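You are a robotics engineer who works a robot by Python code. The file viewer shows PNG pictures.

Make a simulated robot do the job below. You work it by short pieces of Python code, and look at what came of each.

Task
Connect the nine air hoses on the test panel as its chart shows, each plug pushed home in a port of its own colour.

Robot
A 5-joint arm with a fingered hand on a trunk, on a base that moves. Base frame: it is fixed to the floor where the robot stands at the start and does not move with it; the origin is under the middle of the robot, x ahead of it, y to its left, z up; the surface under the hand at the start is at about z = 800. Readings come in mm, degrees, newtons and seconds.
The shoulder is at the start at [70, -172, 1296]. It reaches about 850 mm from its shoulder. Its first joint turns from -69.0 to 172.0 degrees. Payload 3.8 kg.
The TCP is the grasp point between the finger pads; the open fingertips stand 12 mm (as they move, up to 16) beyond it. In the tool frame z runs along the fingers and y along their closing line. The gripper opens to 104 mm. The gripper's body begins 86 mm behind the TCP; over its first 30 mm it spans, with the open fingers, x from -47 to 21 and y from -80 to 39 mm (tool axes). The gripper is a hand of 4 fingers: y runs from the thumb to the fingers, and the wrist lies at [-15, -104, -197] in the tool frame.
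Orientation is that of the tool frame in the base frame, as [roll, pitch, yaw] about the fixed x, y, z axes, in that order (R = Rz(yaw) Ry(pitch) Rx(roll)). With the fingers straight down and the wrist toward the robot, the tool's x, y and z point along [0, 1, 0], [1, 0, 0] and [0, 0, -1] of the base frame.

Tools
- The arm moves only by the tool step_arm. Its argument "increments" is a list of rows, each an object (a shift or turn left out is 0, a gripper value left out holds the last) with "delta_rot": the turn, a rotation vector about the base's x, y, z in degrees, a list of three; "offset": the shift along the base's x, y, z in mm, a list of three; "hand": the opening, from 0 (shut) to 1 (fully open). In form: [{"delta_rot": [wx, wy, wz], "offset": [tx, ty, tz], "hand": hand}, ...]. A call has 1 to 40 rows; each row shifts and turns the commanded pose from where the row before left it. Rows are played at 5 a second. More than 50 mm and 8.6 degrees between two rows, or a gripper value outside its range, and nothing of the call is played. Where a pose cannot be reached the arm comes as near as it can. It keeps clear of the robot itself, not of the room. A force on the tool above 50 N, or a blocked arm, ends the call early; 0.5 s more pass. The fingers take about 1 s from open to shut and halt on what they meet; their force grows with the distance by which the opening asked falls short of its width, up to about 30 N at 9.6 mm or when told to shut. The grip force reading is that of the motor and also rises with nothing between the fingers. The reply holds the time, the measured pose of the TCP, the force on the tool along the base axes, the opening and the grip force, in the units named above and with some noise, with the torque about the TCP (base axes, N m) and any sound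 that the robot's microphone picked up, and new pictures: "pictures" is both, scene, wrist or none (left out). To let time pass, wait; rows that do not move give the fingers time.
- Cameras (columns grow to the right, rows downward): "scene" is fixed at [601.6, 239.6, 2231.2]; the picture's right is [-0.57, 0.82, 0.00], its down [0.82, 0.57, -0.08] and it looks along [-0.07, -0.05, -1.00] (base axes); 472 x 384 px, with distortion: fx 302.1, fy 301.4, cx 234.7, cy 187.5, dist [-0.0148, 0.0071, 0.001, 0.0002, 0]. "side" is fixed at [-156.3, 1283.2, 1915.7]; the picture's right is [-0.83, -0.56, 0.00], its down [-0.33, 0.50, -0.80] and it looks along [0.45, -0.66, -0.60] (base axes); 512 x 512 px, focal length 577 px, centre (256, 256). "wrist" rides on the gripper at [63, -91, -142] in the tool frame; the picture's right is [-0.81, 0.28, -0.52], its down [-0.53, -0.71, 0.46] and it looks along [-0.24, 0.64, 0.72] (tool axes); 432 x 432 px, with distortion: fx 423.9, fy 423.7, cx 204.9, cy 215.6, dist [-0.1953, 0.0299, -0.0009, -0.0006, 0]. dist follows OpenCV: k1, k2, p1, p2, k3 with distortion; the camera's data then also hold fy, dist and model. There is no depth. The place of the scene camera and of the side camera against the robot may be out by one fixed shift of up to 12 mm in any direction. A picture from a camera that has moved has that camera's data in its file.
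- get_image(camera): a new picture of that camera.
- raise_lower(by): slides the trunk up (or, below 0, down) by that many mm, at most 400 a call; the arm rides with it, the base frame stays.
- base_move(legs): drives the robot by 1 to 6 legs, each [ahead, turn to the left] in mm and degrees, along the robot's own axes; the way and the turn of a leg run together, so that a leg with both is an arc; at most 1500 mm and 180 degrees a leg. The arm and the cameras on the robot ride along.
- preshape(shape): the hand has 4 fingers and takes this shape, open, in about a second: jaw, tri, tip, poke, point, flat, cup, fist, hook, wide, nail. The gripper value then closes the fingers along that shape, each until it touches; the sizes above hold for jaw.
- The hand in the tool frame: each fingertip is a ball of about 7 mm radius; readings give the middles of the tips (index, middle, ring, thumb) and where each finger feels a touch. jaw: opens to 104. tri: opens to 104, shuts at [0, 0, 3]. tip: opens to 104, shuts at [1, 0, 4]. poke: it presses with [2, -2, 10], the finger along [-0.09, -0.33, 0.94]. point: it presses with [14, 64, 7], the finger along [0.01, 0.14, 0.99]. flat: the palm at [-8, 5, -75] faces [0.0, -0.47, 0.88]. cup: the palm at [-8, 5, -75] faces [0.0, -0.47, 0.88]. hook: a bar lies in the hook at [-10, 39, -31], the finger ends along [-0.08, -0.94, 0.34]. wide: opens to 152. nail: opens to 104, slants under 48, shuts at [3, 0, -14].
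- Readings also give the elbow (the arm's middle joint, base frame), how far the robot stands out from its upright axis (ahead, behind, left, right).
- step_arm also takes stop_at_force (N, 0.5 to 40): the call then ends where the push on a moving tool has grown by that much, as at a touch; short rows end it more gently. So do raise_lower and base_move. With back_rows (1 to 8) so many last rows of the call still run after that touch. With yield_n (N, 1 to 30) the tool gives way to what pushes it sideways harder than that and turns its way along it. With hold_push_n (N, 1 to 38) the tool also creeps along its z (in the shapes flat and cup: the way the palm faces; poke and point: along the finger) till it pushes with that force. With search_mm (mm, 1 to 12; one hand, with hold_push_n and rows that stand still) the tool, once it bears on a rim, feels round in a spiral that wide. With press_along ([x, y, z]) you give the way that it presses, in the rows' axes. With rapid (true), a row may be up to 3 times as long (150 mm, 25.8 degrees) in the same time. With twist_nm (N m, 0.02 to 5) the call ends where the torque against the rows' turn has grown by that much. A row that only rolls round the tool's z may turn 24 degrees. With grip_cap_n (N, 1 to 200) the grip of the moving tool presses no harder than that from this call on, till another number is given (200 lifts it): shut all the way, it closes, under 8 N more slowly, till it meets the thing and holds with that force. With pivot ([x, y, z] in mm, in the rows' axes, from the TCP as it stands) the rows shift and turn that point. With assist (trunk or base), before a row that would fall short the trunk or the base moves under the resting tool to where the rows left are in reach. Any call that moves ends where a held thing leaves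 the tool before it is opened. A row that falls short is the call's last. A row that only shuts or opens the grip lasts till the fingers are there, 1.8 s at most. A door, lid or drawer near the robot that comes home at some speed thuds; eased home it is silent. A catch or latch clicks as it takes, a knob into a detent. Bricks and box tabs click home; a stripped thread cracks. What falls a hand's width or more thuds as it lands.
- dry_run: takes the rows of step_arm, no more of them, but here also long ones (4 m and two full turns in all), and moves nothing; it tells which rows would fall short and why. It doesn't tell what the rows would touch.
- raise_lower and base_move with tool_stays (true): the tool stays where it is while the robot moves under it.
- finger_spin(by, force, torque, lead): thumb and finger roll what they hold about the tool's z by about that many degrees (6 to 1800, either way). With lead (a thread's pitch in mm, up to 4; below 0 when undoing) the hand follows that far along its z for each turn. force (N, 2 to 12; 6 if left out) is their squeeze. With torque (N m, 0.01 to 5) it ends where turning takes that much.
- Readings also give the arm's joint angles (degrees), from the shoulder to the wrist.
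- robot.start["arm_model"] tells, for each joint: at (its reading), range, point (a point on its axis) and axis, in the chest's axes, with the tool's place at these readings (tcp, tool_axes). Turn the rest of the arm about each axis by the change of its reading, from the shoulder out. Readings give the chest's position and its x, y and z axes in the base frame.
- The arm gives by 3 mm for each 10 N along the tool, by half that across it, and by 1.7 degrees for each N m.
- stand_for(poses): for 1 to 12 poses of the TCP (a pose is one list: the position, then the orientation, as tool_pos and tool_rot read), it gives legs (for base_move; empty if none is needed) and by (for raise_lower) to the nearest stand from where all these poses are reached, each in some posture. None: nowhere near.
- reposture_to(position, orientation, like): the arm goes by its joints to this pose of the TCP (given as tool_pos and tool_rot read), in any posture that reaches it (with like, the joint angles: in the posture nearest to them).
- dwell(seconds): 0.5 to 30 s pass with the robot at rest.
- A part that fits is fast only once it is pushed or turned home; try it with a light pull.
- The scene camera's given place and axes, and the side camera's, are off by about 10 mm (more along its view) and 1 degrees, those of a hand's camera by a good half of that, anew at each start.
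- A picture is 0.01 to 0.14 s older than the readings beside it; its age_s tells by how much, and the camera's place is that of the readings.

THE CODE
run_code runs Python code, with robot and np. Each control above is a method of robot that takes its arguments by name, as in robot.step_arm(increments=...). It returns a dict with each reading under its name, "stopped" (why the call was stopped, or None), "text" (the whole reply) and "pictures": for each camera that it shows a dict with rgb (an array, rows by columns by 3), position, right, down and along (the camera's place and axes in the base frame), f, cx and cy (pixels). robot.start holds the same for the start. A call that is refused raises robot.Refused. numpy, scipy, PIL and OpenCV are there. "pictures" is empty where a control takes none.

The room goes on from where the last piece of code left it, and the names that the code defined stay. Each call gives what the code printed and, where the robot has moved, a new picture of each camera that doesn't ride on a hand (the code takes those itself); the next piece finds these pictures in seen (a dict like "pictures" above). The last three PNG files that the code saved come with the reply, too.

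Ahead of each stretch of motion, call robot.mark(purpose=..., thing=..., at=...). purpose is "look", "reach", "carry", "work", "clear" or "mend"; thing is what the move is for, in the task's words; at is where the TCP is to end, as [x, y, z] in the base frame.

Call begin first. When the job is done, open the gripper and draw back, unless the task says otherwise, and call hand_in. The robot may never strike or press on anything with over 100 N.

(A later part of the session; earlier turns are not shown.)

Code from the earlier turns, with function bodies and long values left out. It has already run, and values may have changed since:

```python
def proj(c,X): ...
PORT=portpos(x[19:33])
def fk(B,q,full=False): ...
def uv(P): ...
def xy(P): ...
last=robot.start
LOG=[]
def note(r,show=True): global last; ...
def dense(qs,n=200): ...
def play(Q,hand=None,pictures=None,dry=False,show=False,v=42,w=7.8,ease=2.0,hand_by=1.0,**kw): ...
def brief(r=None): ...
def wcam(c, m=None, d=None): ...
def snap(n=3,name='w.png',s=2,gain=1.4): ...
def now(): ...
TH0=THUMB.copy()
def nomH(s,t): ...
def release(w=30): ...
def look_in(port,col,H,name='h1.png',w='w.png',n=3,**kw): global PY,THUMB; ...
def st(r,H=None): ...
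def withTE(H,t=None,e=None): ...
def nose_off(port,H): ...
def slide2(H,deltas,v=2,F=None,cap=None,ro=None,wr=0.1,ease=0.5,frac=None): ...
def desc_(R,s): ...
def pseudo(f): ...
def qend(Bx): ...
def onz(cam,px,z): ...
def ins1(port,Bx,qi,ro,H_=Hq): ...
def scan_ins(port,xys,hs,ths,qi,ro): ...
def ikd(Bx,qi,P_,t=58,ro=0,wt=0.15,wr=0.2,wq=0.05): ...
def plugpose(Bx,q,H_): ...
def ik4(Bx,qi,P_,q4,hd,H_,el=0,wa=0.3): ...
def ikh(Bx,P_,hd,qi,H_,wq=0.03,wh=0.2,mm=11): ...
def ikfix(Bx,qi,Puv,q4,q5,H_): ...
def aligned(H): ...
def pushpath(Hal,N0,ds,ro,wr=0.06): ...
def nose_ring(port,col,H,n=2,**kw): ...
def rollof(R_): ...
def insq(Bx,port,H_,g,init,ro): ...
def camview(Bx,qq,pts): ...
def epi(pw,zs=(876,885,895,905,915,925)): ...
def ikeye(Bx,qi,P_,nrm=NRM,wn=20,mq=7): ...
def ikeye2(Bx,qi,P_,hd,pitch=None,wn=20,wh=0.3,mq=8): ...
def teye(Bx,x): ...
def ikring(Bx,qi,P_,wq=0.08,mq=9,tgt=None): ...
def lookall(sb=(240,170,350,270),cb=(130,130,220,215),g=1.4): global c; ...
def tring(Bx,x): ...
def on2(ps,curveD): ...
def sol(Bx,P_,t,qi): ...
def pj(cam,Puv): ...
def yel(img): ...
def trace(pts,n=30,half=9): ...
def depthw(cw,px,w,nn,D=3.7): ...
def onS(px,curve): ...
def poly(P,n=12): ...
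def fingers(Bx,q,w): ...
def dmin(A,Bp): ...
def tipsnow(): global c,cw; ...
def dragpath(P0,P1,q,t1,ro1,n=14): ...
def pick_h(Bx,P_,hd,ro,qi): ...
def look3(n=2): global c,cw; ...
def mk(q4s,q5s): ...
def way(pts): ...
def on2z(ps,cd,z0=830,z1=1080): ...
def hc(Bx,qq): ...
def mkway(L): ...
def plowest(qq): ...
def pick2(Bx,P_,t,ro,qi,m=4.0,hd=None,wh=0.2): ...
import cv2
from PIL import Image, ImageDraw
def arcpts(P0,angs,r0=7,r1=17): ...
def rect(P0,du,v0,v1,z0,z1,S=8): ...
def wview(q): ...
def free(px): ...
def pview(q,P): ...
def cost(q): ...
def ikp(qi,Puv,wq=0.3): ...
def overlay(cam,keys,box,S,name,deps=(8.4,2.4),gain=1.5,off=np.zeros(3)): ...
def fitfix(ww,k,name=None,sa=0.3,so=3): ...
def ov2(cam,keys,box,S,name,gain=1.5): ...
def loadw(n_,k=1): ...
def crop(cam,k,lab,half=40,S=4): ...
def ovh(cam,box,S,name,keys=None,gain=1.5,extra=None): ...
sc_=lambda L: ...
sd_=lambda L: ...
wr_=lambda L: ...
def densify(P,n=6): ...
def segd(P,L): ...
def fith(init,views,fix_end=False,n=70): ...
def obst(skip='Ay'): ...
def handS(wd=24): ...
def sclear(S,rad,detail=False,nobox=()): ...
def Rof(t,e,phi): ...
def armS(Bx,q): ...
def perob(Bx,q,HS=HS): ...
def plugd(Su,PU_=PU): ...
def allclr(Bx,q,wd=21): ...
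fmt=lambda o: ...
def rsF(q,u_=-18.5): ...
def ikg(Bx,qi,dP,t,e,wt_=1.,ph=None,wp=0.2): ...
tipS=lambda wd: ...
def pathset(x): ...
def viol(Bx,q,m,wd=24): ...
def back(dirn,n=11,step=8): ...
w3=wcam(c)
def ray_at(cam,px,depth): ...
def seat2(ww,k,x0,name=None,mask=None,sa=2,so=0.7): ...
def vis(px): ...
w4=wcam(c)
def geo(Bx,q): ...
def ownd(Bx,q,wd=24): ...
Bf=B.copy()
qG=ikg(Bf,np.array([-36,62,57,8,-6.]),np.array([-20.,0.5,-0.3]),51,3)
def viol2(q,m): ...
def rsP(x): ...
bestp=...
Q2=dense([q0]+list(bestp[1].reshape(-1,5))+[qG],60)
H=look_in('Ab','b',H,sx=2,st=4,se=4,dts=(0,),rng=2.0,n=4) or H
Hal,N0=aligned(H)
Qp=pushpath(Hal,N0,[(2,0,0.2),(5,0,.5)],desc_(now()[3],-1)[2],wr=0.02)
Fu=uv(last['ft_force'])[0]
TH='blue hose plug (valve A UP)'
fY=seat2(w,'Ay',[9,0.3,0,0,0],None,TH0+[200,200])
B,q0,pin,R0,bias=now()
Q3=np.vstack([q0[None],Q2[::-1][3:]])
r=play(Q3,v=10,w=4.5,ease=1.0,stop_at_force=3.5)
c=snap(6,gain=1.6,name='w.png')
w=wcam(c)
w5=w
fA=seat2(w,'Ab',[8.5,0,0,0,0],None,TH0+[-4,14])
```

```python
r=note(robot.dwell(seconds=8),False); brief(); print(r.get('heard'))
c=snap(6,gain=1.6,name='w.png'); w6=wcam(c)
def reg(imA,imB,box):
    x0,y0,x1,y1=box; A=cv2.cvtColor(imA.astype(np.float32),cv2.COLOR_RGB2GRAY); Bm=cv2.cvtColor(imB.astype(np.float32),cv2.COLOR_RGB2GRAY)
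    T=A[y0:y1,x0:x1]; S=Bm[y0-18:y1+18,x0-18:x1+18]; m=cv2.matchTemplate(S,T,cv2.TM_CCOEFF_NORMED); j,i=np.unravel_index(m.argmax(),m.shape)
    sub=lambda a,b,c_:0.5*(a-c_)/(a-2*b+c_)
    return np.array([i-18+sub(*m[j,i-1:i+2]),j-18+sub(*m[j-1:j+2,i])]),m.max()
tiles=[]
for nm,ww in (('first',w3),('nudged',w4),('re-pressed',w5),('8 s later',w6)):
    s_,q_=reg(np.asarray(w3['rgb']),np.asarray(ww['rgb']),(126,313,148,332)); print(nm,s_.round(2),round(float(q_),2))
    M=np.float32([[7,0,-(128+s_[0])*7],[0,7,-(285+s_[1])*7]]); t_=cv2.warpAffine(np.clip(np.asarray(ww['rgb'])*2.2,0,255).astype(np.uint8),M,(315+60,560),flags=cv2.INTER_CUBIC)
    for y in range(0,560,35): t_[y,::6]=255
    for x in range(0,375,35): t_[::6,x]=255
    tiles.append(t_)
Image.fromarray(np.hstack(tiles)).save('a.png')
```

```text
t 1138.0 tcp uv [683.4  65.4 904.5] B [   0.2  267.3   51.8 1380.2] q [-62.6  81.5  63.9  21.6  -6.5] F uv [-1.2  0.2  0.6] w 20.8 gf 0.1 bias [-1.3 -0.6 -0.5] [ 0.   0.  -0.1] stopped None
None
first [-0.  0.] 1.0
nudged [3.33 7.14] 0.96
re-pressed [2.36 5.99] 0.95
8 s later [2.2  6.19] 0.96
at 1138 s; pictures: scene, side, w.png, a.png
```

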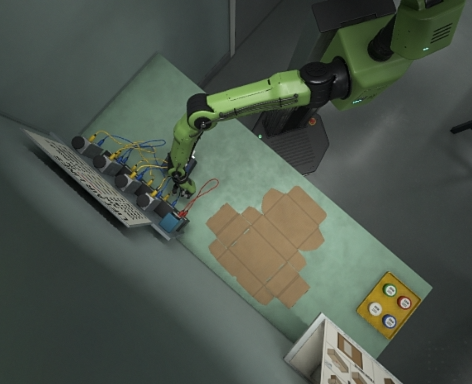

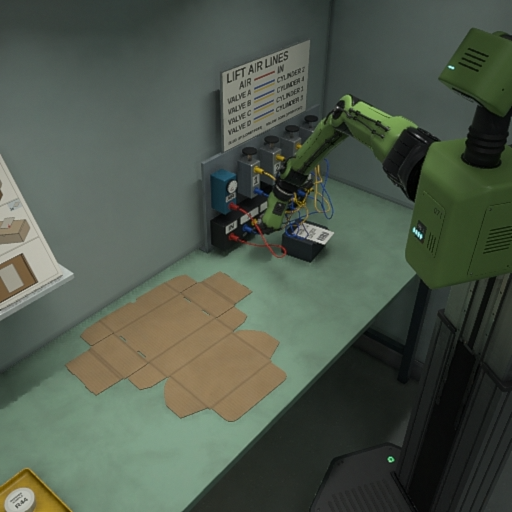

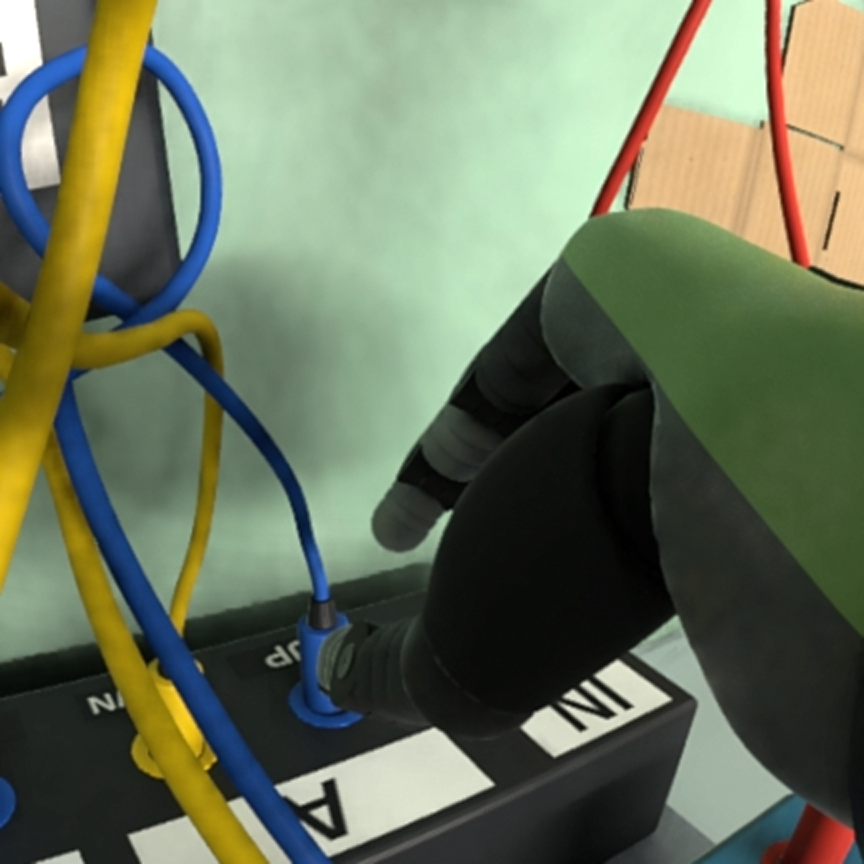

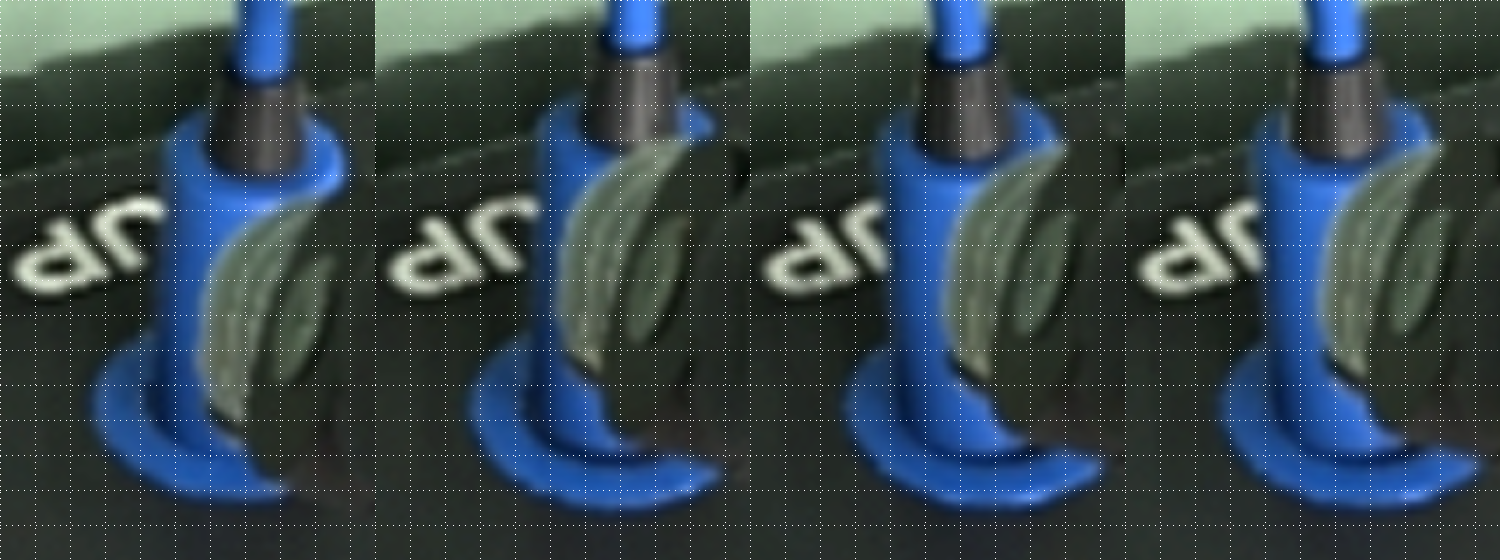

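```python
print(len(LOG),list(LOG[-1].keys()))
PK=list(PORT); PP=np.array([PORT[k] for k in PK])
for i,e_ in enumerate(LOG):
    if e_.get('heard'):
        p=np.array(e_['tool_pos']); k=PK[np.linalg.norm(PP-p,axis=1).argmin()]; d_=np.linalg.norm(PP-p,axis=1).min()
        s=f"{e_['time_s']} {e_['heard']} {k if d_<45 else '-'} "
        if d_<45:
            for e2 in LOG[i-1:i+4]:
                s+=f" | u{uv(np.array(e2['tool_pos'])-PORT[k])[0]:.1f} F{uv(np.array(e2['ft_force'])).round(1).tolist()} w{e2['gripper_width']:.0f}"
        print(s)
```

```text
519 ['stopped', 'text', 'time_s', 'tool_pos', 'tool_rot', 'ft_force', 'mean force', 'ft_torque', 'gripper_width', 'grasp_force', 'shape', 'fingertips', 'joint angles', 'elbow', 'trunk travel left (down, up)', 'robot x, y, heading', 'stands out', 'chest position', 'chest axes']
44.9 snap Db  | u-17.2 F[-11.1, 0.0, 1.3] w6 | u-14.0 F[-16.6, 2.0, 1.2] w6 | u-18.3 F[6.9, -2.8, 2.4] w5 | u-18.5 F[-0.5, 0.1, -0.9] w30 | u-63.6 F[-0.0, 0.3, -0.1] w28
72.6 snap 3b  | u-25.0 F[-5.5, 0.9, -1.0] w4 | u-15.8 F[-16.2, 2.5, 0.6] w4 | u-19.2 F[5.0, 0.6, -1.1] w4 | u-18.9 F[0.1, 0.7, -0.7] w29 | u-400.8 F[-0.4, 0.5, 0.2] w27
129.4 thud Dy  | u-31.5 F[-0.1, 0.2, -0.2] w15 | u-31.5 F[0.5, 1.0, 0.3] w0 | u-82.1 F[0.4, 0.0, -0.6] w25 | u-66.9 F[-0.7, -0.4, 1.1] w26 | u-68.1 F[0.4, -1.3, 3.5] w27
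158.9 snap Dy  | u-25.2 F[-5.3, -0.9, -1.1] w10 | u-17.8 F[-12.5, -2.0, -0.4] w10 | u-20.7 F[1.8, 1.0, 0.0] w9 | u-22.0 F[-0.4, 0.4, -0.8] w28 | u-117.9 F[0.7, -0.3, -0.8] w28
182.4 thud - 
226.1 snap 4b  | u-18.7 F[-15.4, 1.7, -1.8] w6 | u-14.0 F[-16.7, 1.1, -2.1] w5 | u-16.3 F[5.2, -2.3, -3.2] w4 | u-16.1 F[0.4, -0.1, -0.8] w28 | u-327.4 F[0.4, -0.4, -0.4] w28
335.8 snap 3y  | u-24.3 F[-0.6, -0.3, 0.2] w9 | u-16.1 F[-15.9, -1.9, 0.8] w7 | u-18.2 F[7.6, 0.1, -1.7] w7 | u-19.4 F[-0.2, 0.2, -0.2] w28 | u-264.1 F[-0.4, -1.0, 0.9] w30
378.2 snap Bb  | u-24.0 F[-1.9, 0.9, -0.8] w12 | u-15.8 F[-14.9, 0.3, 1.6] w10 | u-17.2 F[4.3, 2.4, -3.7] w10 | u-18.5 F[-0.1, 0.2, -0.2] w28 | u-213.9 F[-0.4, 0.6, 1.0] w28
416.9 snap 1b  | u-26.0 F[-4.0, 1.3, -1.5] w9 | u-18.7 F[-13.2, -0.3, -1.8] w7 | u-19.3 F[0.3, -0.2, -1.6] w6 | u-20.4 F[2.0, -1.5, -1.0] w7 | u-20.7 F[5.2, -1.7, -0.8] w5
458.5 snap Cb  | u-19.6 F[-9.7, 0.7, -1.7] w8 | u-12.8 F[-9.5, 0.4, 5.8] w8 | u-14.2 F[5.2, 0.5, -0.4] w8 | u-14.9 F[-1.5, 0.2, 0.3] w26 | u-151.0 F[0.0, 0.7, 0.3] w24
491.5 snap 1y  | u-27.6 F[-2.1, 0.5, -0.2] w14 | u-18.9 F[-10.5, 0.9, -2.3] w10 | u-19.2 F[1.7, -0.9, -1.4] w10 | u-19.6 F[3.2, -0.4, -1.5] w9 | u-22.6 F[-0.5, 1.0, 0.4] w27
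528.5 snap Cy  | u-25.4 F[-3.2, 0.7, -0.7] w8 | u-17.1 F[-17.8, 1.0, -3.9] w6 | u-18.4 F[4.9, -1.4, -3.1] w6 | u-20.4 F[-0.3, 0.5, -0.5] w28 | u-87.4 F[0.1, 0.0, 0.1] w28
596.6 snap By  | u-25.4 F[-3.6, -0.4, -0.1] w12 | u-15.2 F[-12.2, 0.4, 1.7] w9 | u-19.6 F[2.0, 5.9, 4.2] w7 | u-21.6 F[-0.4, 2.1, 4.8] w3 | u-20.3 F[0.6, -0.1, -0.5] w24
645.6 snap 4y  | u-24.4 F[-4.3, -0.2, -0.2] w5 | u-16.9 F[-14.9, 0.0, -2.3] w4 | u-17.7 F[2.7, -4.9, -1.8] w4 | u-19.1 F[-0.1, -0.9, -1.2] w32 | u-116.4 F[0.9, -0.2, -0.5] w30
711.3 snap Ay  | u-25.5 F[-3.9, 0.5, -1.2] w8 | u-17.0 F[-12.2, 1.6, -2.3] w7 | u-19.1 F[1.3, -0.3, -3.1] w6 | u-19.5 F[2.8, -1.2, -2.4] w6 | u-19.6 F[0.9, -0.0, -0.8] w29
748.7 thud - 
792.2 snap Ab  | u-25.5 F[-3.0, 0.4, -0.4] w8 | u-15.6 F[-12.3, 0.3, -2.9] w5 | u-18.6 F[0.9, -0.6, -1.9] w5 | u-17.6 F[4.7, -0.8, -0.4] w6 | u-17.9 F[0.3, -0.5, -0.2] w28
832.1 snap 2b  | u-25.4 F[-5.9, -0.6, -1.7] w8 | u-16.9 F[-17.8, 2.0, -0.7] w9 | u-19.1 F[6.4, -1.3, -4.7] w8 | u-21.5 F[-0.3, -0.0, -0.4] w30 | u-92.7 F[1.1, 0.0, -0.8] w29
1014.2 snap 2y  | u-27.9 F[-5.5, 1.4, -0.4] w9 | u-19.3 F[-11.3, 0.7, 1.4] w8 | u-19.7 F[1.7, -1.5, -0.7] w7 | u-20.7 F[4.8, -2.1, 0.6] w6 | u-22.6 F[-0.3, 0.1, 0.4] w28
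1042.0 snap IN  | u-24.2 F[-3.4, 0.7, -0.4] w9 | u-16.6 F[-11.8, 2.3, 1.1] w7 | u-17.5 F[3.9, 1.7, -1.7] w7 | u-19.8 F[-0.6, 0.2, 0.7] w28 | u-240.4 F[-0.3, 0.1, -0.4] w28
1068.1 snap AIR  | u-23.7 F[-3.8, -0.7, 0.4] w10 | u-16.3 F[-9.4, 1.1, -0.2] w8 | u-17.3 F[3.8, -0.8, 0.5] w8 | u-20.8 F[-1.3, 0.2, 0.2] w28 | u-161.0 F[0.1, 1.0, -0.4] w93
at 1138 s; pictures: none, as the robot has not moved
```

```python
B,q0,pin,R0,bias=now(); Bf=B.copy()
qG=ikg(Bf,qG,np.array([-19.5,0.8,-1.6]),51,3)
W=list(bestp[1].reshape(-1,5)); 
Q2=dense([q0]+W+[qG],60)
for q in list(Q2[::8])+[Q2[-1]]: g=geo(Bf,q); print(q.round(0),g[0].round(0),fmt(allclr(Bf,q,22)),round(ownd(Bf,q,22)))
TH='blue hose plug (valve A UP), leaning in its port'
robot.mark(purpose='mend',thing=TH,at=list(map(float,np.round(fk(Bf,qG)[0],0))))
r=play(Q2,hand=24/104,v=10,w=4.5,ease=1.0,stop_at_force=3.5); brief()
B,q0,pin,R0,bias=now(); print(geo(B,q0),bias)
c=snap(4,gain=1.6,name='w.png'); w=wcam(c); wPre=w
fA=seat2(w,'Ab',[7.5,-0.5,0,4,2],'h1.png',TH0+[-4,14]); fY=seat2(w,'Ay',[9,0.3,0,0,0],None,TH0+[200,200])
print('plug centre in tool',((fA['X']-c['p'])@c['R']).round(1),'axis',(fA['a']@c['R']).round(2))
```

```text
[-63.  82.  64.  22.  -6.] [-57.  -8.  32.] {'b5': (10, 18), 'r': (15, 5)} 27
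[-60.  78.  66.  19.  -5.] [-71. -11.  18.] {'y5': (7, 6), 'b5': (7, 18)} 34
[-57.  75.  66.  16.  -4.] [-70. -14.  12.] {'y5': (8, 6), 'b5': (6, 18)} 31
[-53.  72.  65.  13.  -4.] [-61.  -7.  10.] {'y5': (5, 6), 'b5': (7, 18), 'r': (9, 5)} 22
[-49.  70.  64.  11.  -4.] [-51.  -3.   9.] {'y5': (5, 6), 'b5': (9, 18), 'r': (5, 5)} 12
[-45.  68.  63.   9.  -5.] [-39.  -1.   8.] {'y5': (8, 6), 'b5': (8, 18), 'r': (8, 5)} 5
[-41.  65.  61.   8.  -5.] [-29.   0.   6.] {'y5': (14, 6), 'b5': (10, 18), 'r': (10, 1)} 2
[-37.  63.  58.   7.  -6.] [-22.   1.   1.] {'y5': (14, 22), 'b5': (12, 19), 'r': (9, 11), 'box': (13, 'manifold', 18)} 3
[-35.  62.  57.   7.  -7.] [-20.   1.  -2.] {'y5': (11, 22), 'b5': (12, 19), 'b3': (11, 6), 'r': (7, 11), 'box': (10, 'manifold', 18)} 2
t 1141.8 tcp uv [720.3  76.  871.1] B [   0.5  266.6   51.8 1378.2] q [-36.   62.1  58.    6.7  -6.1] F uv [-0.7 -0.2 -0.1] w 21.7 gf 0.0 bias [-1.1  0.3  1.3] [0. 0. 0.] stopped None
(array([-19.91,   1.03,  -2.55]), np.float64(50.722803007245446), np.float64(2.9721223118948314), np.float64(-23.964061504180005)) [-0.75  0.18  0.84]
Ab (array([ 8.1, -0.8, -0.1,  6.1,  3. ]), array([1.1, 0.3, 0.5, 0.5, 0.9]), 74, 74, 0.24)
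Ay (array([ 8.9,  0.5,  1.4, -0.6, -2.8]), array([1.2, 0.1, 0.6, 0.3, 0.7]), 75, 75, 0.22)
plug centre in tool [-4.5 -1.8  9.1] axis [-0.7   0.13  0.71]
at 1142 s; pictures: scene, side, w.png, h1.png
```

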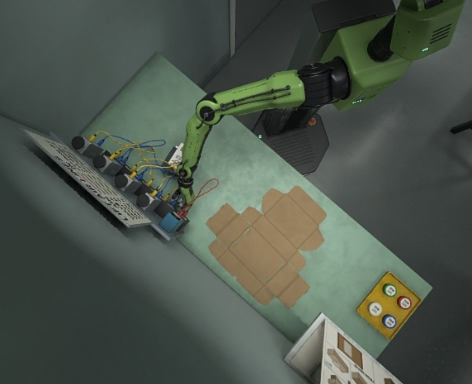

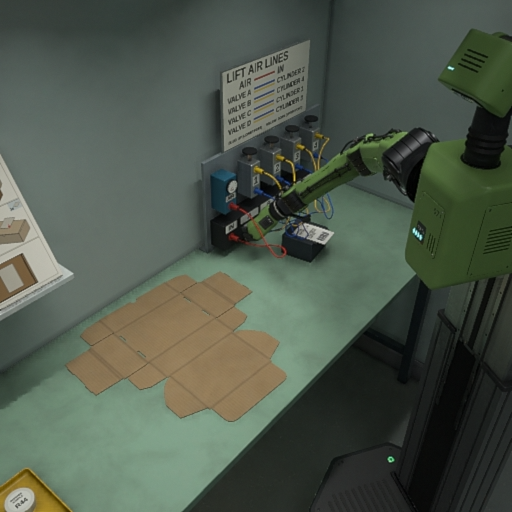

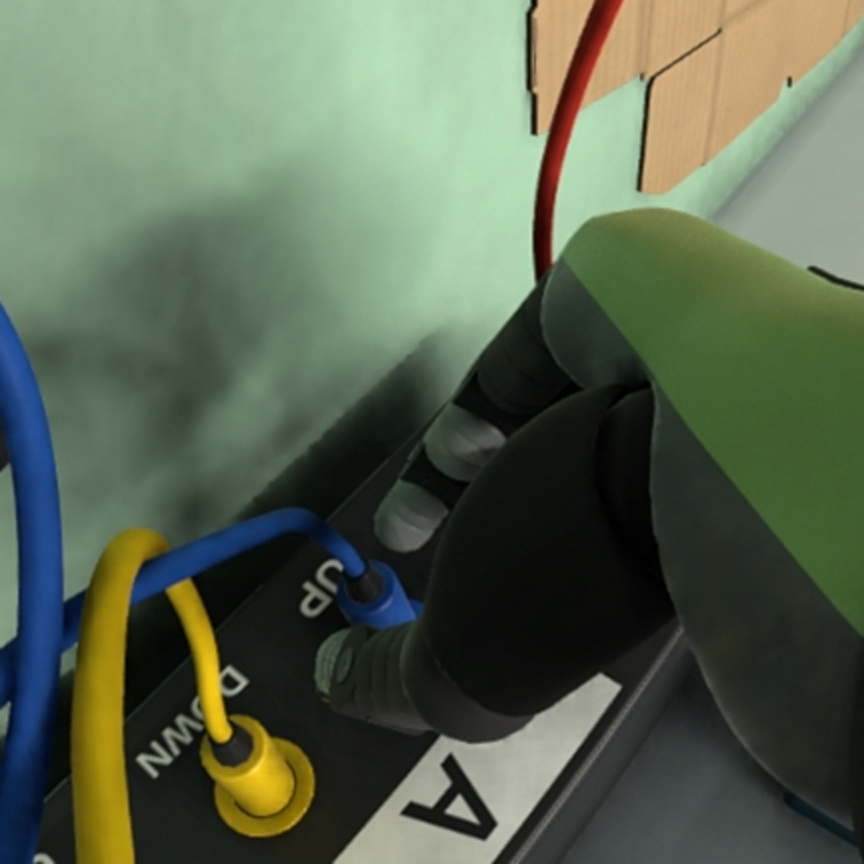

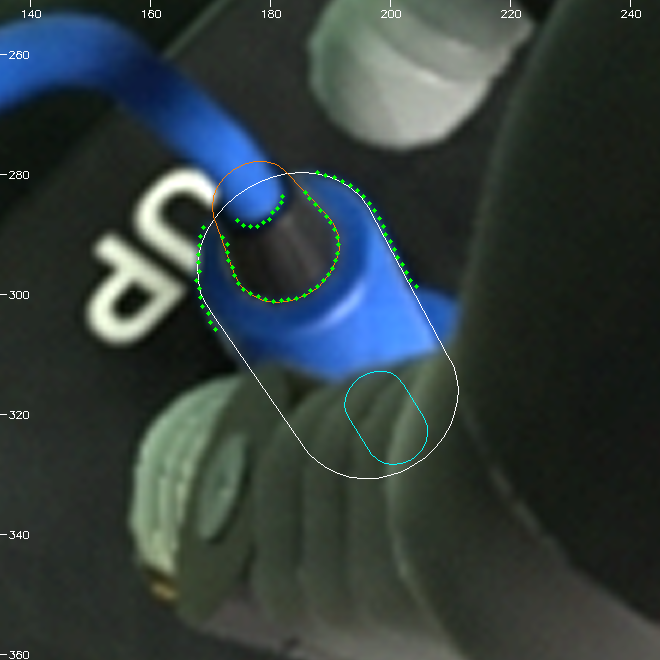

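```python
g=geo(B,q0); q1=ikg(B,q0,g[0]+[2,0,0.3],g[1],g[2])
r=play(dense([q0,q1],6),hand=0.0,v=3,ease=0.5,grip_cap_n=14); CAP=14; brief(); print('heard',r.get('heard'))
H=nomH(-1,50); H['X']=np.array([-2.8,-0.5,7.5]); H=withTE(H,49,4); st(r,H)
H=look_in('Ab','b',H,sx=2,st=4,se=4,dts=(0,),rng=2.0,n=4) or H
r=note(robot.dwell(seconds=0.6),False); print('mean',uv(np.array(r['mean force'])).round(2),r['gripper_width'],r['grasp_force'])
```

```text
t 1142.7 tcp uv [723.3  76.6 869.8] B [   0.1  266.7   51.8 1378.2] q [-35.2  61.8  56.4   8.7  -6. ] F uv [-0.8  0.8  0.6] w 11.5 gf 0.5 bias [-0.2  1.6 -0.5] [ 0.  -0.  -0.1] stopped None
heard None
t 1142.7 F [-0.7, 0.9, 0.6] w 11.5 gf 0.5 tips [2.1, 10.9, 3.2] [-0.5, -17.7, 3.1] touch [[0.7, 5.1, 3.9], None, None, None] z 867.6 None
in hand [-3.26 -1.1   9.38 48.01  6.57] sd [0.41 0.51 0.86 0.64 0.93] 61 61 0.33
rings {}
plug centre from the tips middle: along 7.6, outward 1.1; tips apart 28.7 w 11.5 gf 0.5 [[0.7, 5.1, 3.9], None, None, None]
   e from the tips 3.3
nose-port uv [10.1  1.3 -2.2] axis off deg [4.3 1.2]
mean [1.17 0.2  0.1 ] 9.8 13.6
at 1144 s; pictures: scene, side, w.png, h1.png
```

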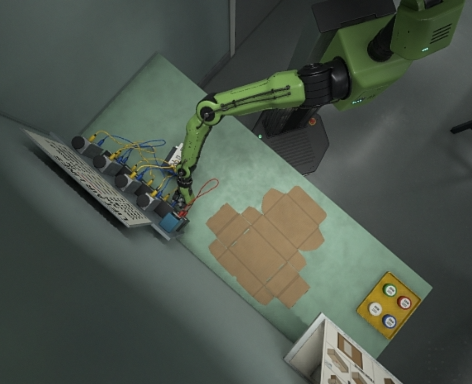

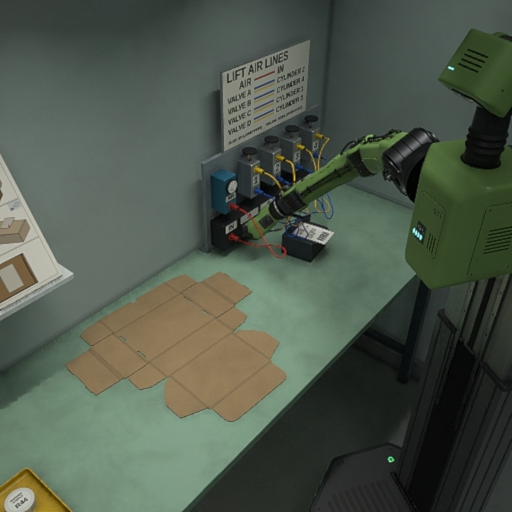

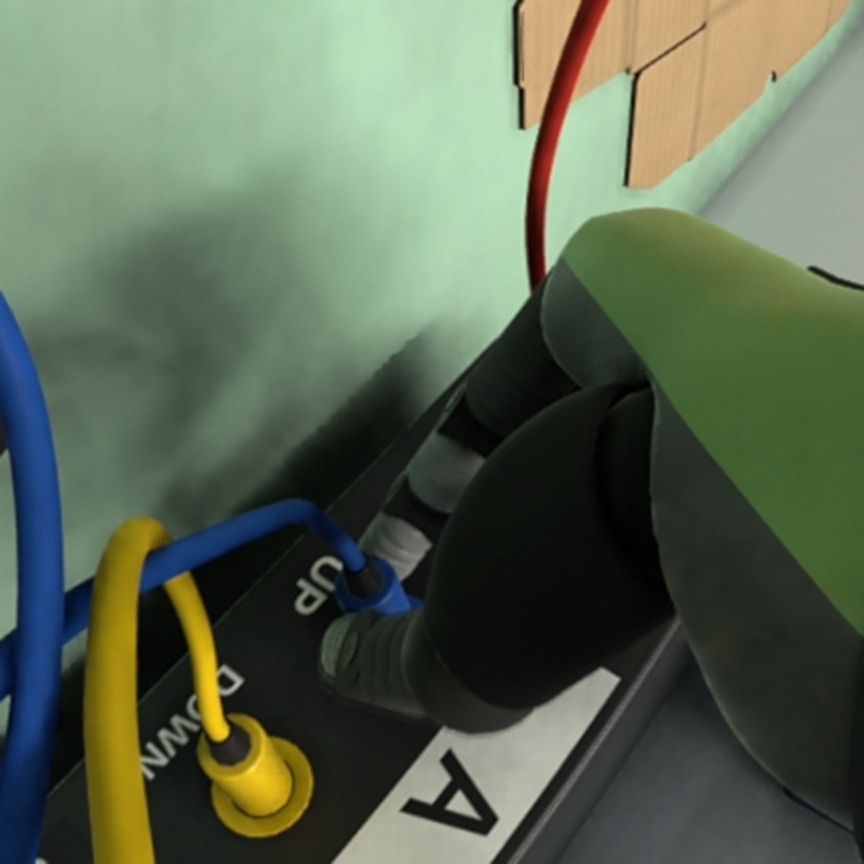

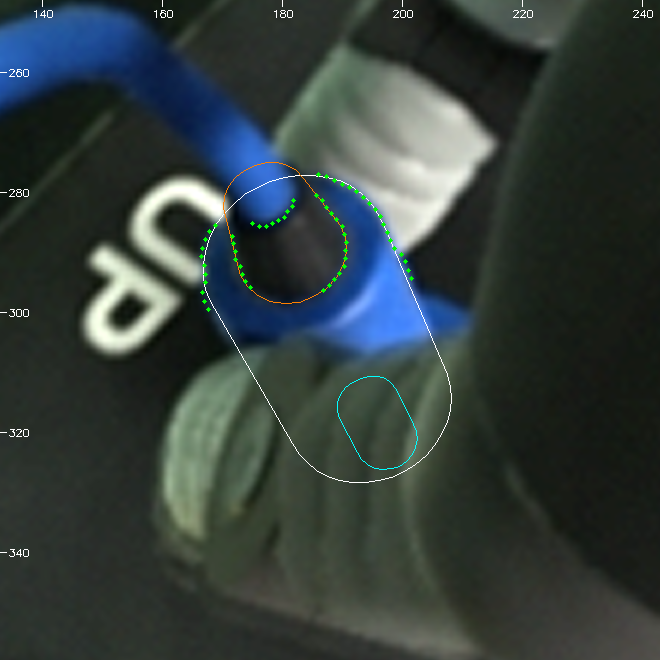

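```python
st(last,H)
H=look_in('Ab','b',H,sx=2,st=4,se=4,dts=(0,),rng=2.0,n=4) or H
c=snap(4,gain=1.6,name='w.png'); w=wcam(c)
fA=seat2(w,'Ab',[8,0,0,2,2],'h1.png',TH0); fY=seat2(w,'Ay',[9,0.3,0,0,0],None,TH0+[200,200])
def rel(w):
    o={}
    for k,f_ in (('Ab',fA),('Ay',fY)): o[k]=(proj(w,f_['X']-13.3*f_['a'])-proj(w,PORT[k]+xy([-26.2,0,0]))).round(2)
    print(o)
rel(w)
```

```text
t 1143.6 F [1.1, -0.4, -0.5] w 9.8 gf 13.6 tips [1.0, 9.1, 4.3] [-0.6, -14.1, 3.2] touch [[1.4, 5.1, 3.7], None, None, [0.7, -9.1, 2.7]] z 867.6 [ 0.3 -0.3]
in hand [-3.33 -1.38  7.49 47.41  5.3 ] sd [0.41 0.5  0.86 0.68 0.92] 62 62 0.31
rings {}
plug centre from the tips middle: along 5.2, outward -0.1; tips apart 23.3 w 9.8 gf 13.6 [[1.4, 5.1, 3.7], None, None, [0.7, -9.1, 2.7]]
   e from the tips 0.7
nose-port uv [ 8.9  1.4 -0.6] axis off deg [3.4 2.3]
Ab (array([ 7.3, -0.9, -0.5,  2.2,  1.1]), array([1.1, 0.4, 0.6, 0.9, 1. ]), 50, 50, 0.29)
Ay (array([ 7. ,  1. ,  1. , -0.4, -3.4]), array([1.2, 0.1, 0.6, 0.3, 0.8]), 74, 75, 0.17)
{'Ab': array([-3.91,  0.18]), 'Ay': array([ 4.06, -0.77])}
at 1144 s; pictures: w.png, h1.png
```

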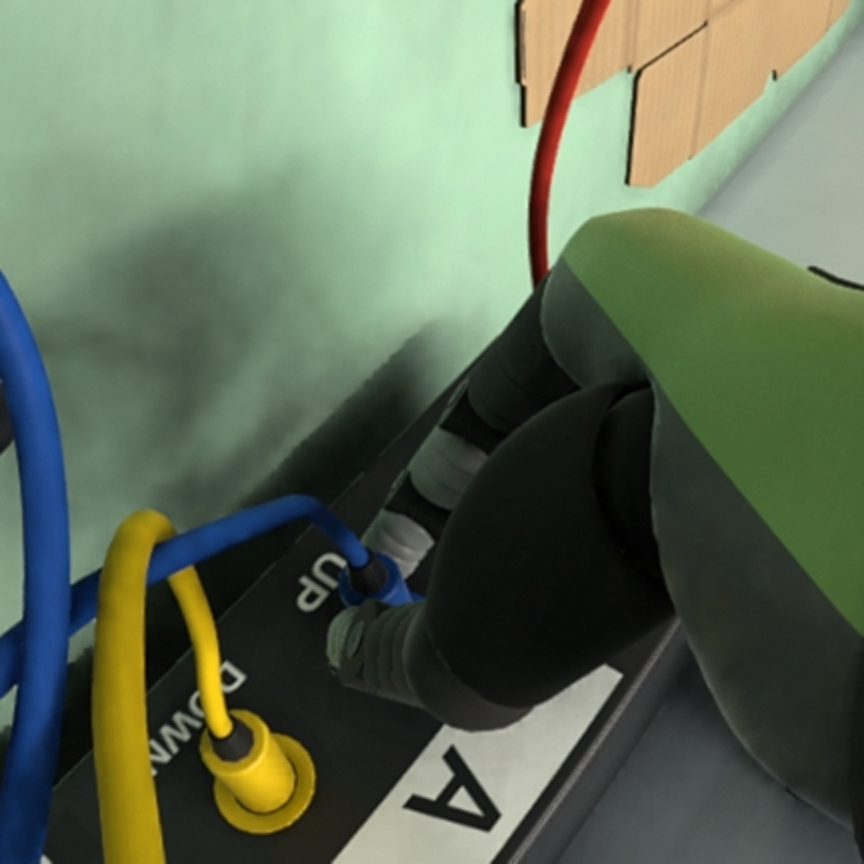

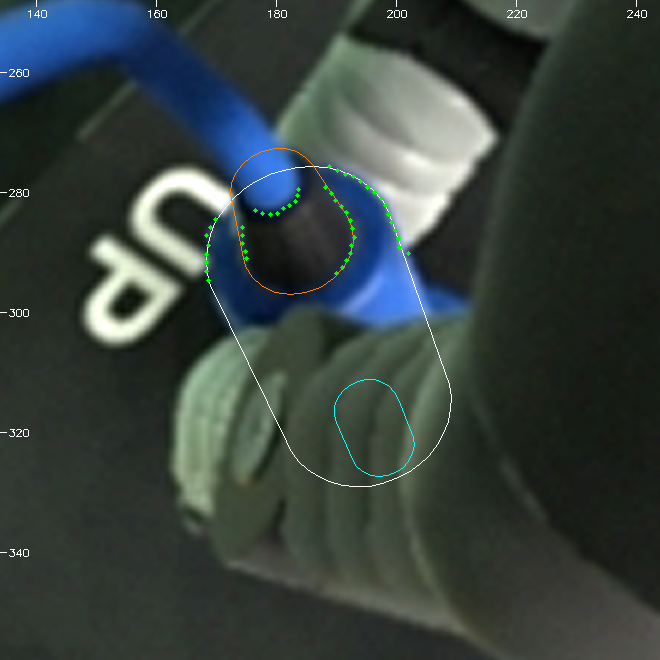

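```python
n0=nose_off('Ab',H); print(n0)
r=slide2(H,[(-3.0,0.4,0.6)],v=2,cap=22,wr=0.02,frac=(0,)); print(nose_off('Ab',H))
r=note(robot.dwell(seconds=0.6),False); print('mean',uv(np.array(r['mean force'])).round(2),r['gripper_width'],r['grasp_force'],r.get('heard'))
c=snap(4,gain=1.6,name='w.png'); w=wcam(c)
fA=seat2(w,'Ab',[7,0,0,2,2],'h1.png',TH0); fY=seat2(w,'Ay',[9,0.3,0,0,0],None,TH0+[200,200]); rel(w)
```

```text
[ 9.94  1.43 -0.57]
t 1144.3 tcp uv [722.5  76.4 870.7] B [   0.9  267.8   51.8 1378.8] q [-36.5  62.6  59.4   4.2  -6.4] F uv [ 4.5 -0.5 -0.1] w 8.6 gf 21.8 bias [-0.5 -0.6 -2.1] [0.1 0.  0.1] stopped None
   heard None
t 1144.3 F [4.4, -0.9, -0.1] w 8.6 gf 21.8 tips [1.0, 9.1, 4.3] [-1.1, -13.3, 2.6] touch [[0.9, 5.5, 3.5], None, None, [-0.1, -8.9, 2.4]] z 869.1 [-0.  -0.2]
[8.91 1.7  1.09]
mean [ 6.52 -0.07 -0.13] 8.5 22.1 None
Ab (array([ 7.7, -0.3,  0.2,  1.4, -0.4]), array([1.1, 0.4, 0.6, 0.7, 0.8]), 48, 49, 0.27)
Ay (array([ 8.2,  1.1,  0.9, -0.6, -2.9]), array([1.2, 0.1, 0.6, 0.3, 0.7]), 75, 75, 0.21)
{'Ab': array([-0.69,  0.53]), 'Ay': array([4.59, 0.17])}
at 1145 s; pictures: scene, side, w.png, h1.png
```

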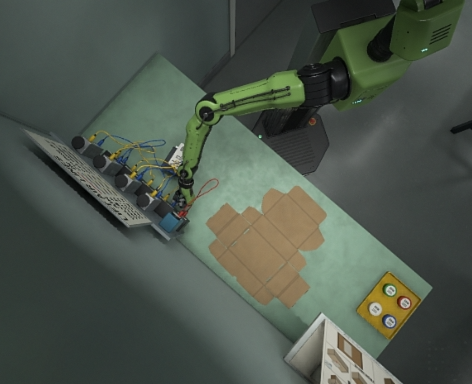

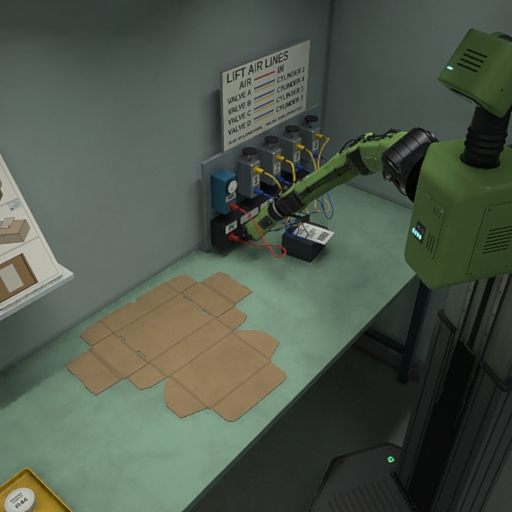

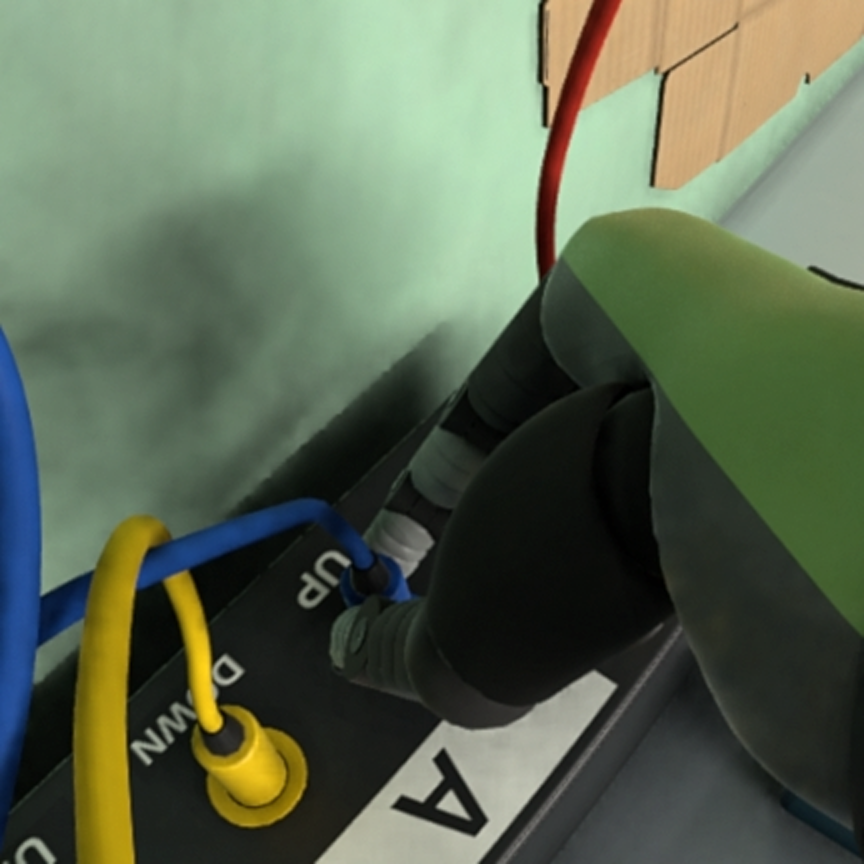

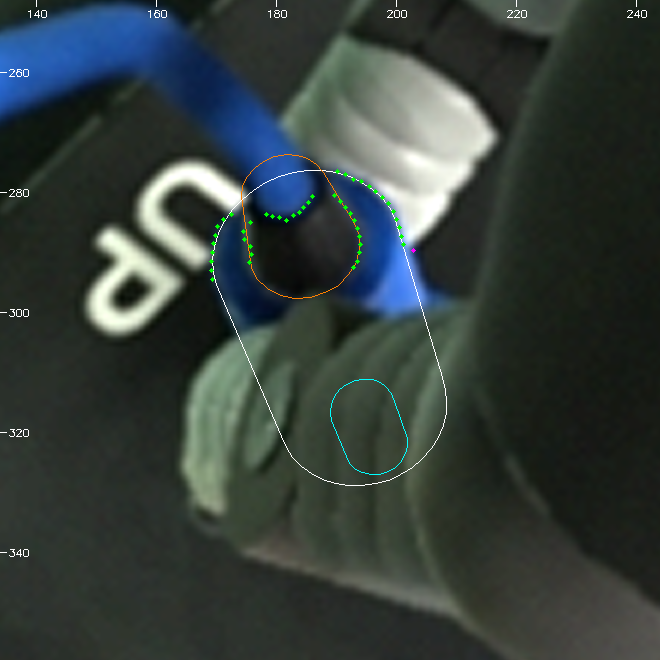

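```python
r=slide2(H,[(4,0.2,0.3),(9.0,0.3,0.6)],v=3,F=21,cap=24,wr=0.02,frac=(0,0)); print(nose_off('Ab',H))
c=snap(3,gain=1.6,name='w.png'); w=wcam(c)
fA=seat2(w,'Ab',[8.5,0,0,0,0],None,TH0); fY=seat2(w,'Ay',[9,0.3,0,0,0],None,TH0+[200,200]); rel(w)
F=uv(np.array(last['ft_force']))
r=slide2(H,[(F[0]/2.3,0,0)],v=4,wr=0.02,frac=(0,)); print(nose_off('Ab',H))
r=note(robot.dwell(seconds=0.5),False); print('mean',uv(np.array(r['mean force'])).round(2),r['gripper_width'],r['grasp_force'],r.get('heard'))
c=snap(4,gain=1.6,name='w.png'); w=wcam(c)
fA=seat2(w,'Ab',[8.5,0,0,0,0],'h1.png',TH0); fY=seat2(w,'Ay',[9,0.3,0,0,0],None,TH0+[200,200]); rel(w)
```

```text
t 1146.3 tcp uv [724.5  76.7 872.3] B [  -2.3  267.4   51.8 1381.8] q [-31.6  59.8  49.7  18.   -4.9] F uv [-8.2  0.2 -0.3] w 7.8 gf 23.8 bias [0.5 0.4 1.5] [ 0.1 -0.2  0.1] stopped None
   heard None
t 1146.3 F [-8.1, 1.0, -0.3] w 7.8 gf 23.8 tips [1.9, 9.3, 3.7] [1.3, -13.2, 2.7] touch [[0.5, 4.9, 4.4], None, None, [1.1, -9.0, 3.0]] z 869.3 [-0.3  0.3]
[10.6   1.9   1.13]
Ab (array([ 7. , -0.5, -0.3, -0.8,  0.8]), array([1.1, 0.4, 0.5, 0.7, 0.9]), 57, 58, 0.33)
Ay (array([ 9.3,  0.5,  0.1, -2.4, -0.7]), array([1.5, 0.2, 0.7, 0.7, 1.9]), 20, 20, 0.21)
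{'Ab': array([-1.86, -1.58]), 'Ay': array([ 2.84, -1.02])}
t 1146.9 tcp uv [724.8  77.5 870.8] B [  -1.   267.7   51.8 1378. ] q [-34.6  61.7  55.1  10.8  -5.5] F uv [-2.  -0.4  0.9] w 7.9 gf 24.1 bias [ 0.2  0.4 -0.6] [0.1 0.1 0.1] stopped None
   heard None
t 1146.9 F [-2.0, -0.2, 0.9] w 7.9 gf 24.1 tips [0.7, 8.9, 3.7] [2.3, -13.0, 2.5] touch [[0.3, 5.3, 3.8], None, None, [1.6, -9.0, 2.5]] z 868.6 [-0.4  2. ]
[11.06  2.79  0.43]
mean [-2.55  0.81  0.  ] 7.9 24.0 None
Ab (array([ 6.2, -0.4, -0.3, -0.6,  0.8]), array([1.1, 0.4, 0.5, 0.7, 0.8]), 60, 62, 0.33)
Ay (array([ 7.9,  1.5,  0.9,  1.3, -2.6]), array([1.2, 0.2, 0.6, 0.4, 0.8]), 59, 59, 0.2)
{'Ab': array([-2.04, -2.85]), 'Ay': array([ 4.55, -0.53])}
at 1147 s; pictures: scene, side, w.png, h1.png
```

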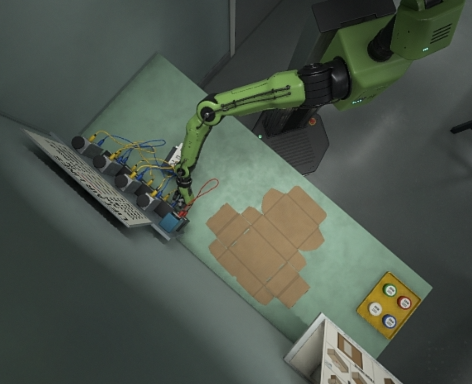

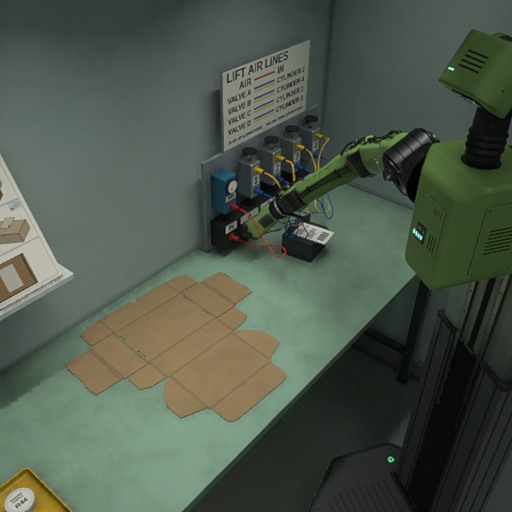

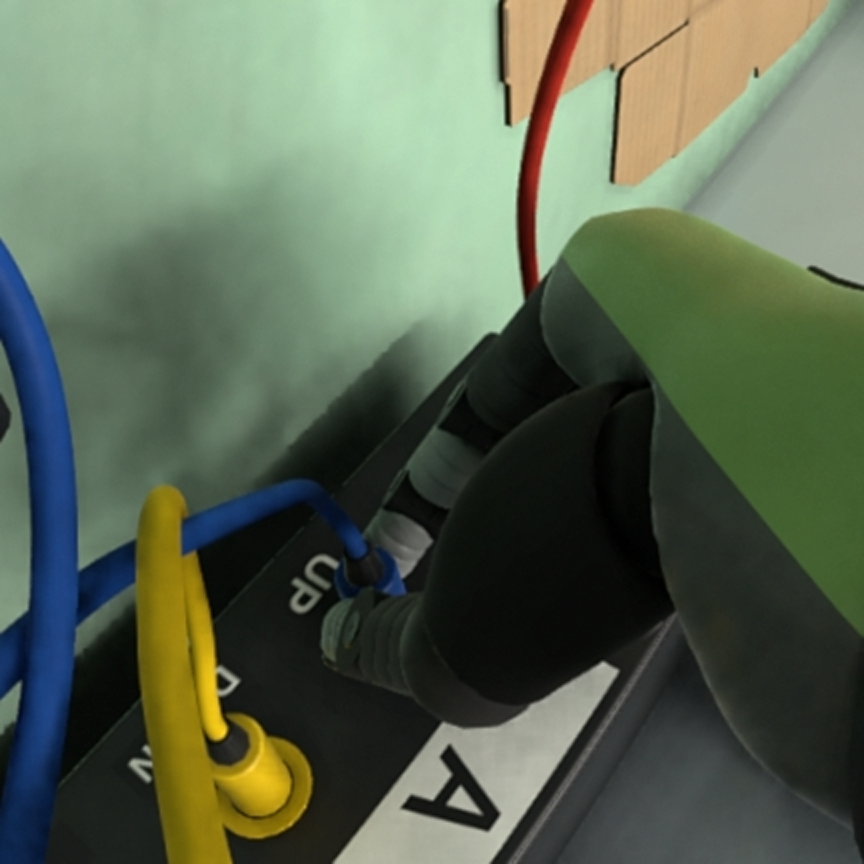

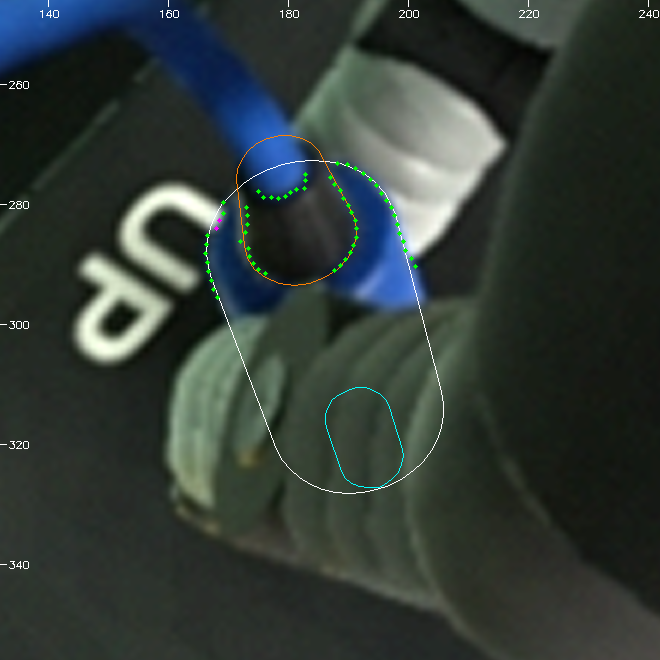

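```python
H=look_in('Ab','b',H,sx=2,st=4,se=4,dts=(0,),rng=2.8,n=3) or H
cB4=snap(4,gain=1.6,name='w.png'); wB4=wcam(cB4)
Hal,N0=aligned(H)
Qp=pushpath(Hal,N0,[(1,0,1.0),(5,0,1.4),(10,0,1.8)],desc_(now()[3],-1)[2],wr=0.02)
B,q0,pin,R0,bias=now(); print(fmt(allclr(B,Qp[8],10)),fmt(allclr(B,Qp[16],10)),fmt(allclr(B,Qp[-1],10)))
```

```text
in hand [-1.56 -1.48  7.22 49.71  1.63] sd [0.39 0.52 0.86 0.59 0.98] 56 56 0.32
rings {}
plug centre from the tips middle: along 4.7, outward 0.7; tips apart 21.0 w 7.9 gf 24.0 [[1.2, 4.5, 3.8], None, None, [1.2, -8.7, 0.9]]
   e from the tips -3.2
nose-port uv [ 8.8  0.6 -0.9] axis off deg [-0.6  1.5]
[732.  74. 871.] hd 0 el -0 roll -22 q [-35.  62.  55.  11.  -5.] [-11, 110, 3] {'manifold_hand': 17} [ 1.  -0.3  1.7]
[736.  74. 871.] hd -0 el 0 roll -18 q [-33.  61.  51.  16.  -5.] [-15, 107, -2] {'manifold_hand': 13} [ 5.  -0.4  2.2]
[741.  74. 871.] hd -0 el 0 roll -12 q [-28.  59.  44.  25.  -4.] [-20, 101, -15] {'manifold_hand': 8} [10.  -0.6  2.7]
{'y5': (8, 22), 'b5': (12, 20), 'b3': (12, 6), 'r': (10, 11), 'box': (7, 'manifold', 18)} {'y5': (1, 22), 'b5': (13, 20), 'b3': (12, 6), 'r': (14, 11), 'box': (3, 'manifold', 18)} {'y5': (-12, 22), 'b3': (4, 6), 'y2': (6, 23), 'box': (-2, 'manifold', 18)}
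at 1147 s; pictures: h1.png, w.png
```

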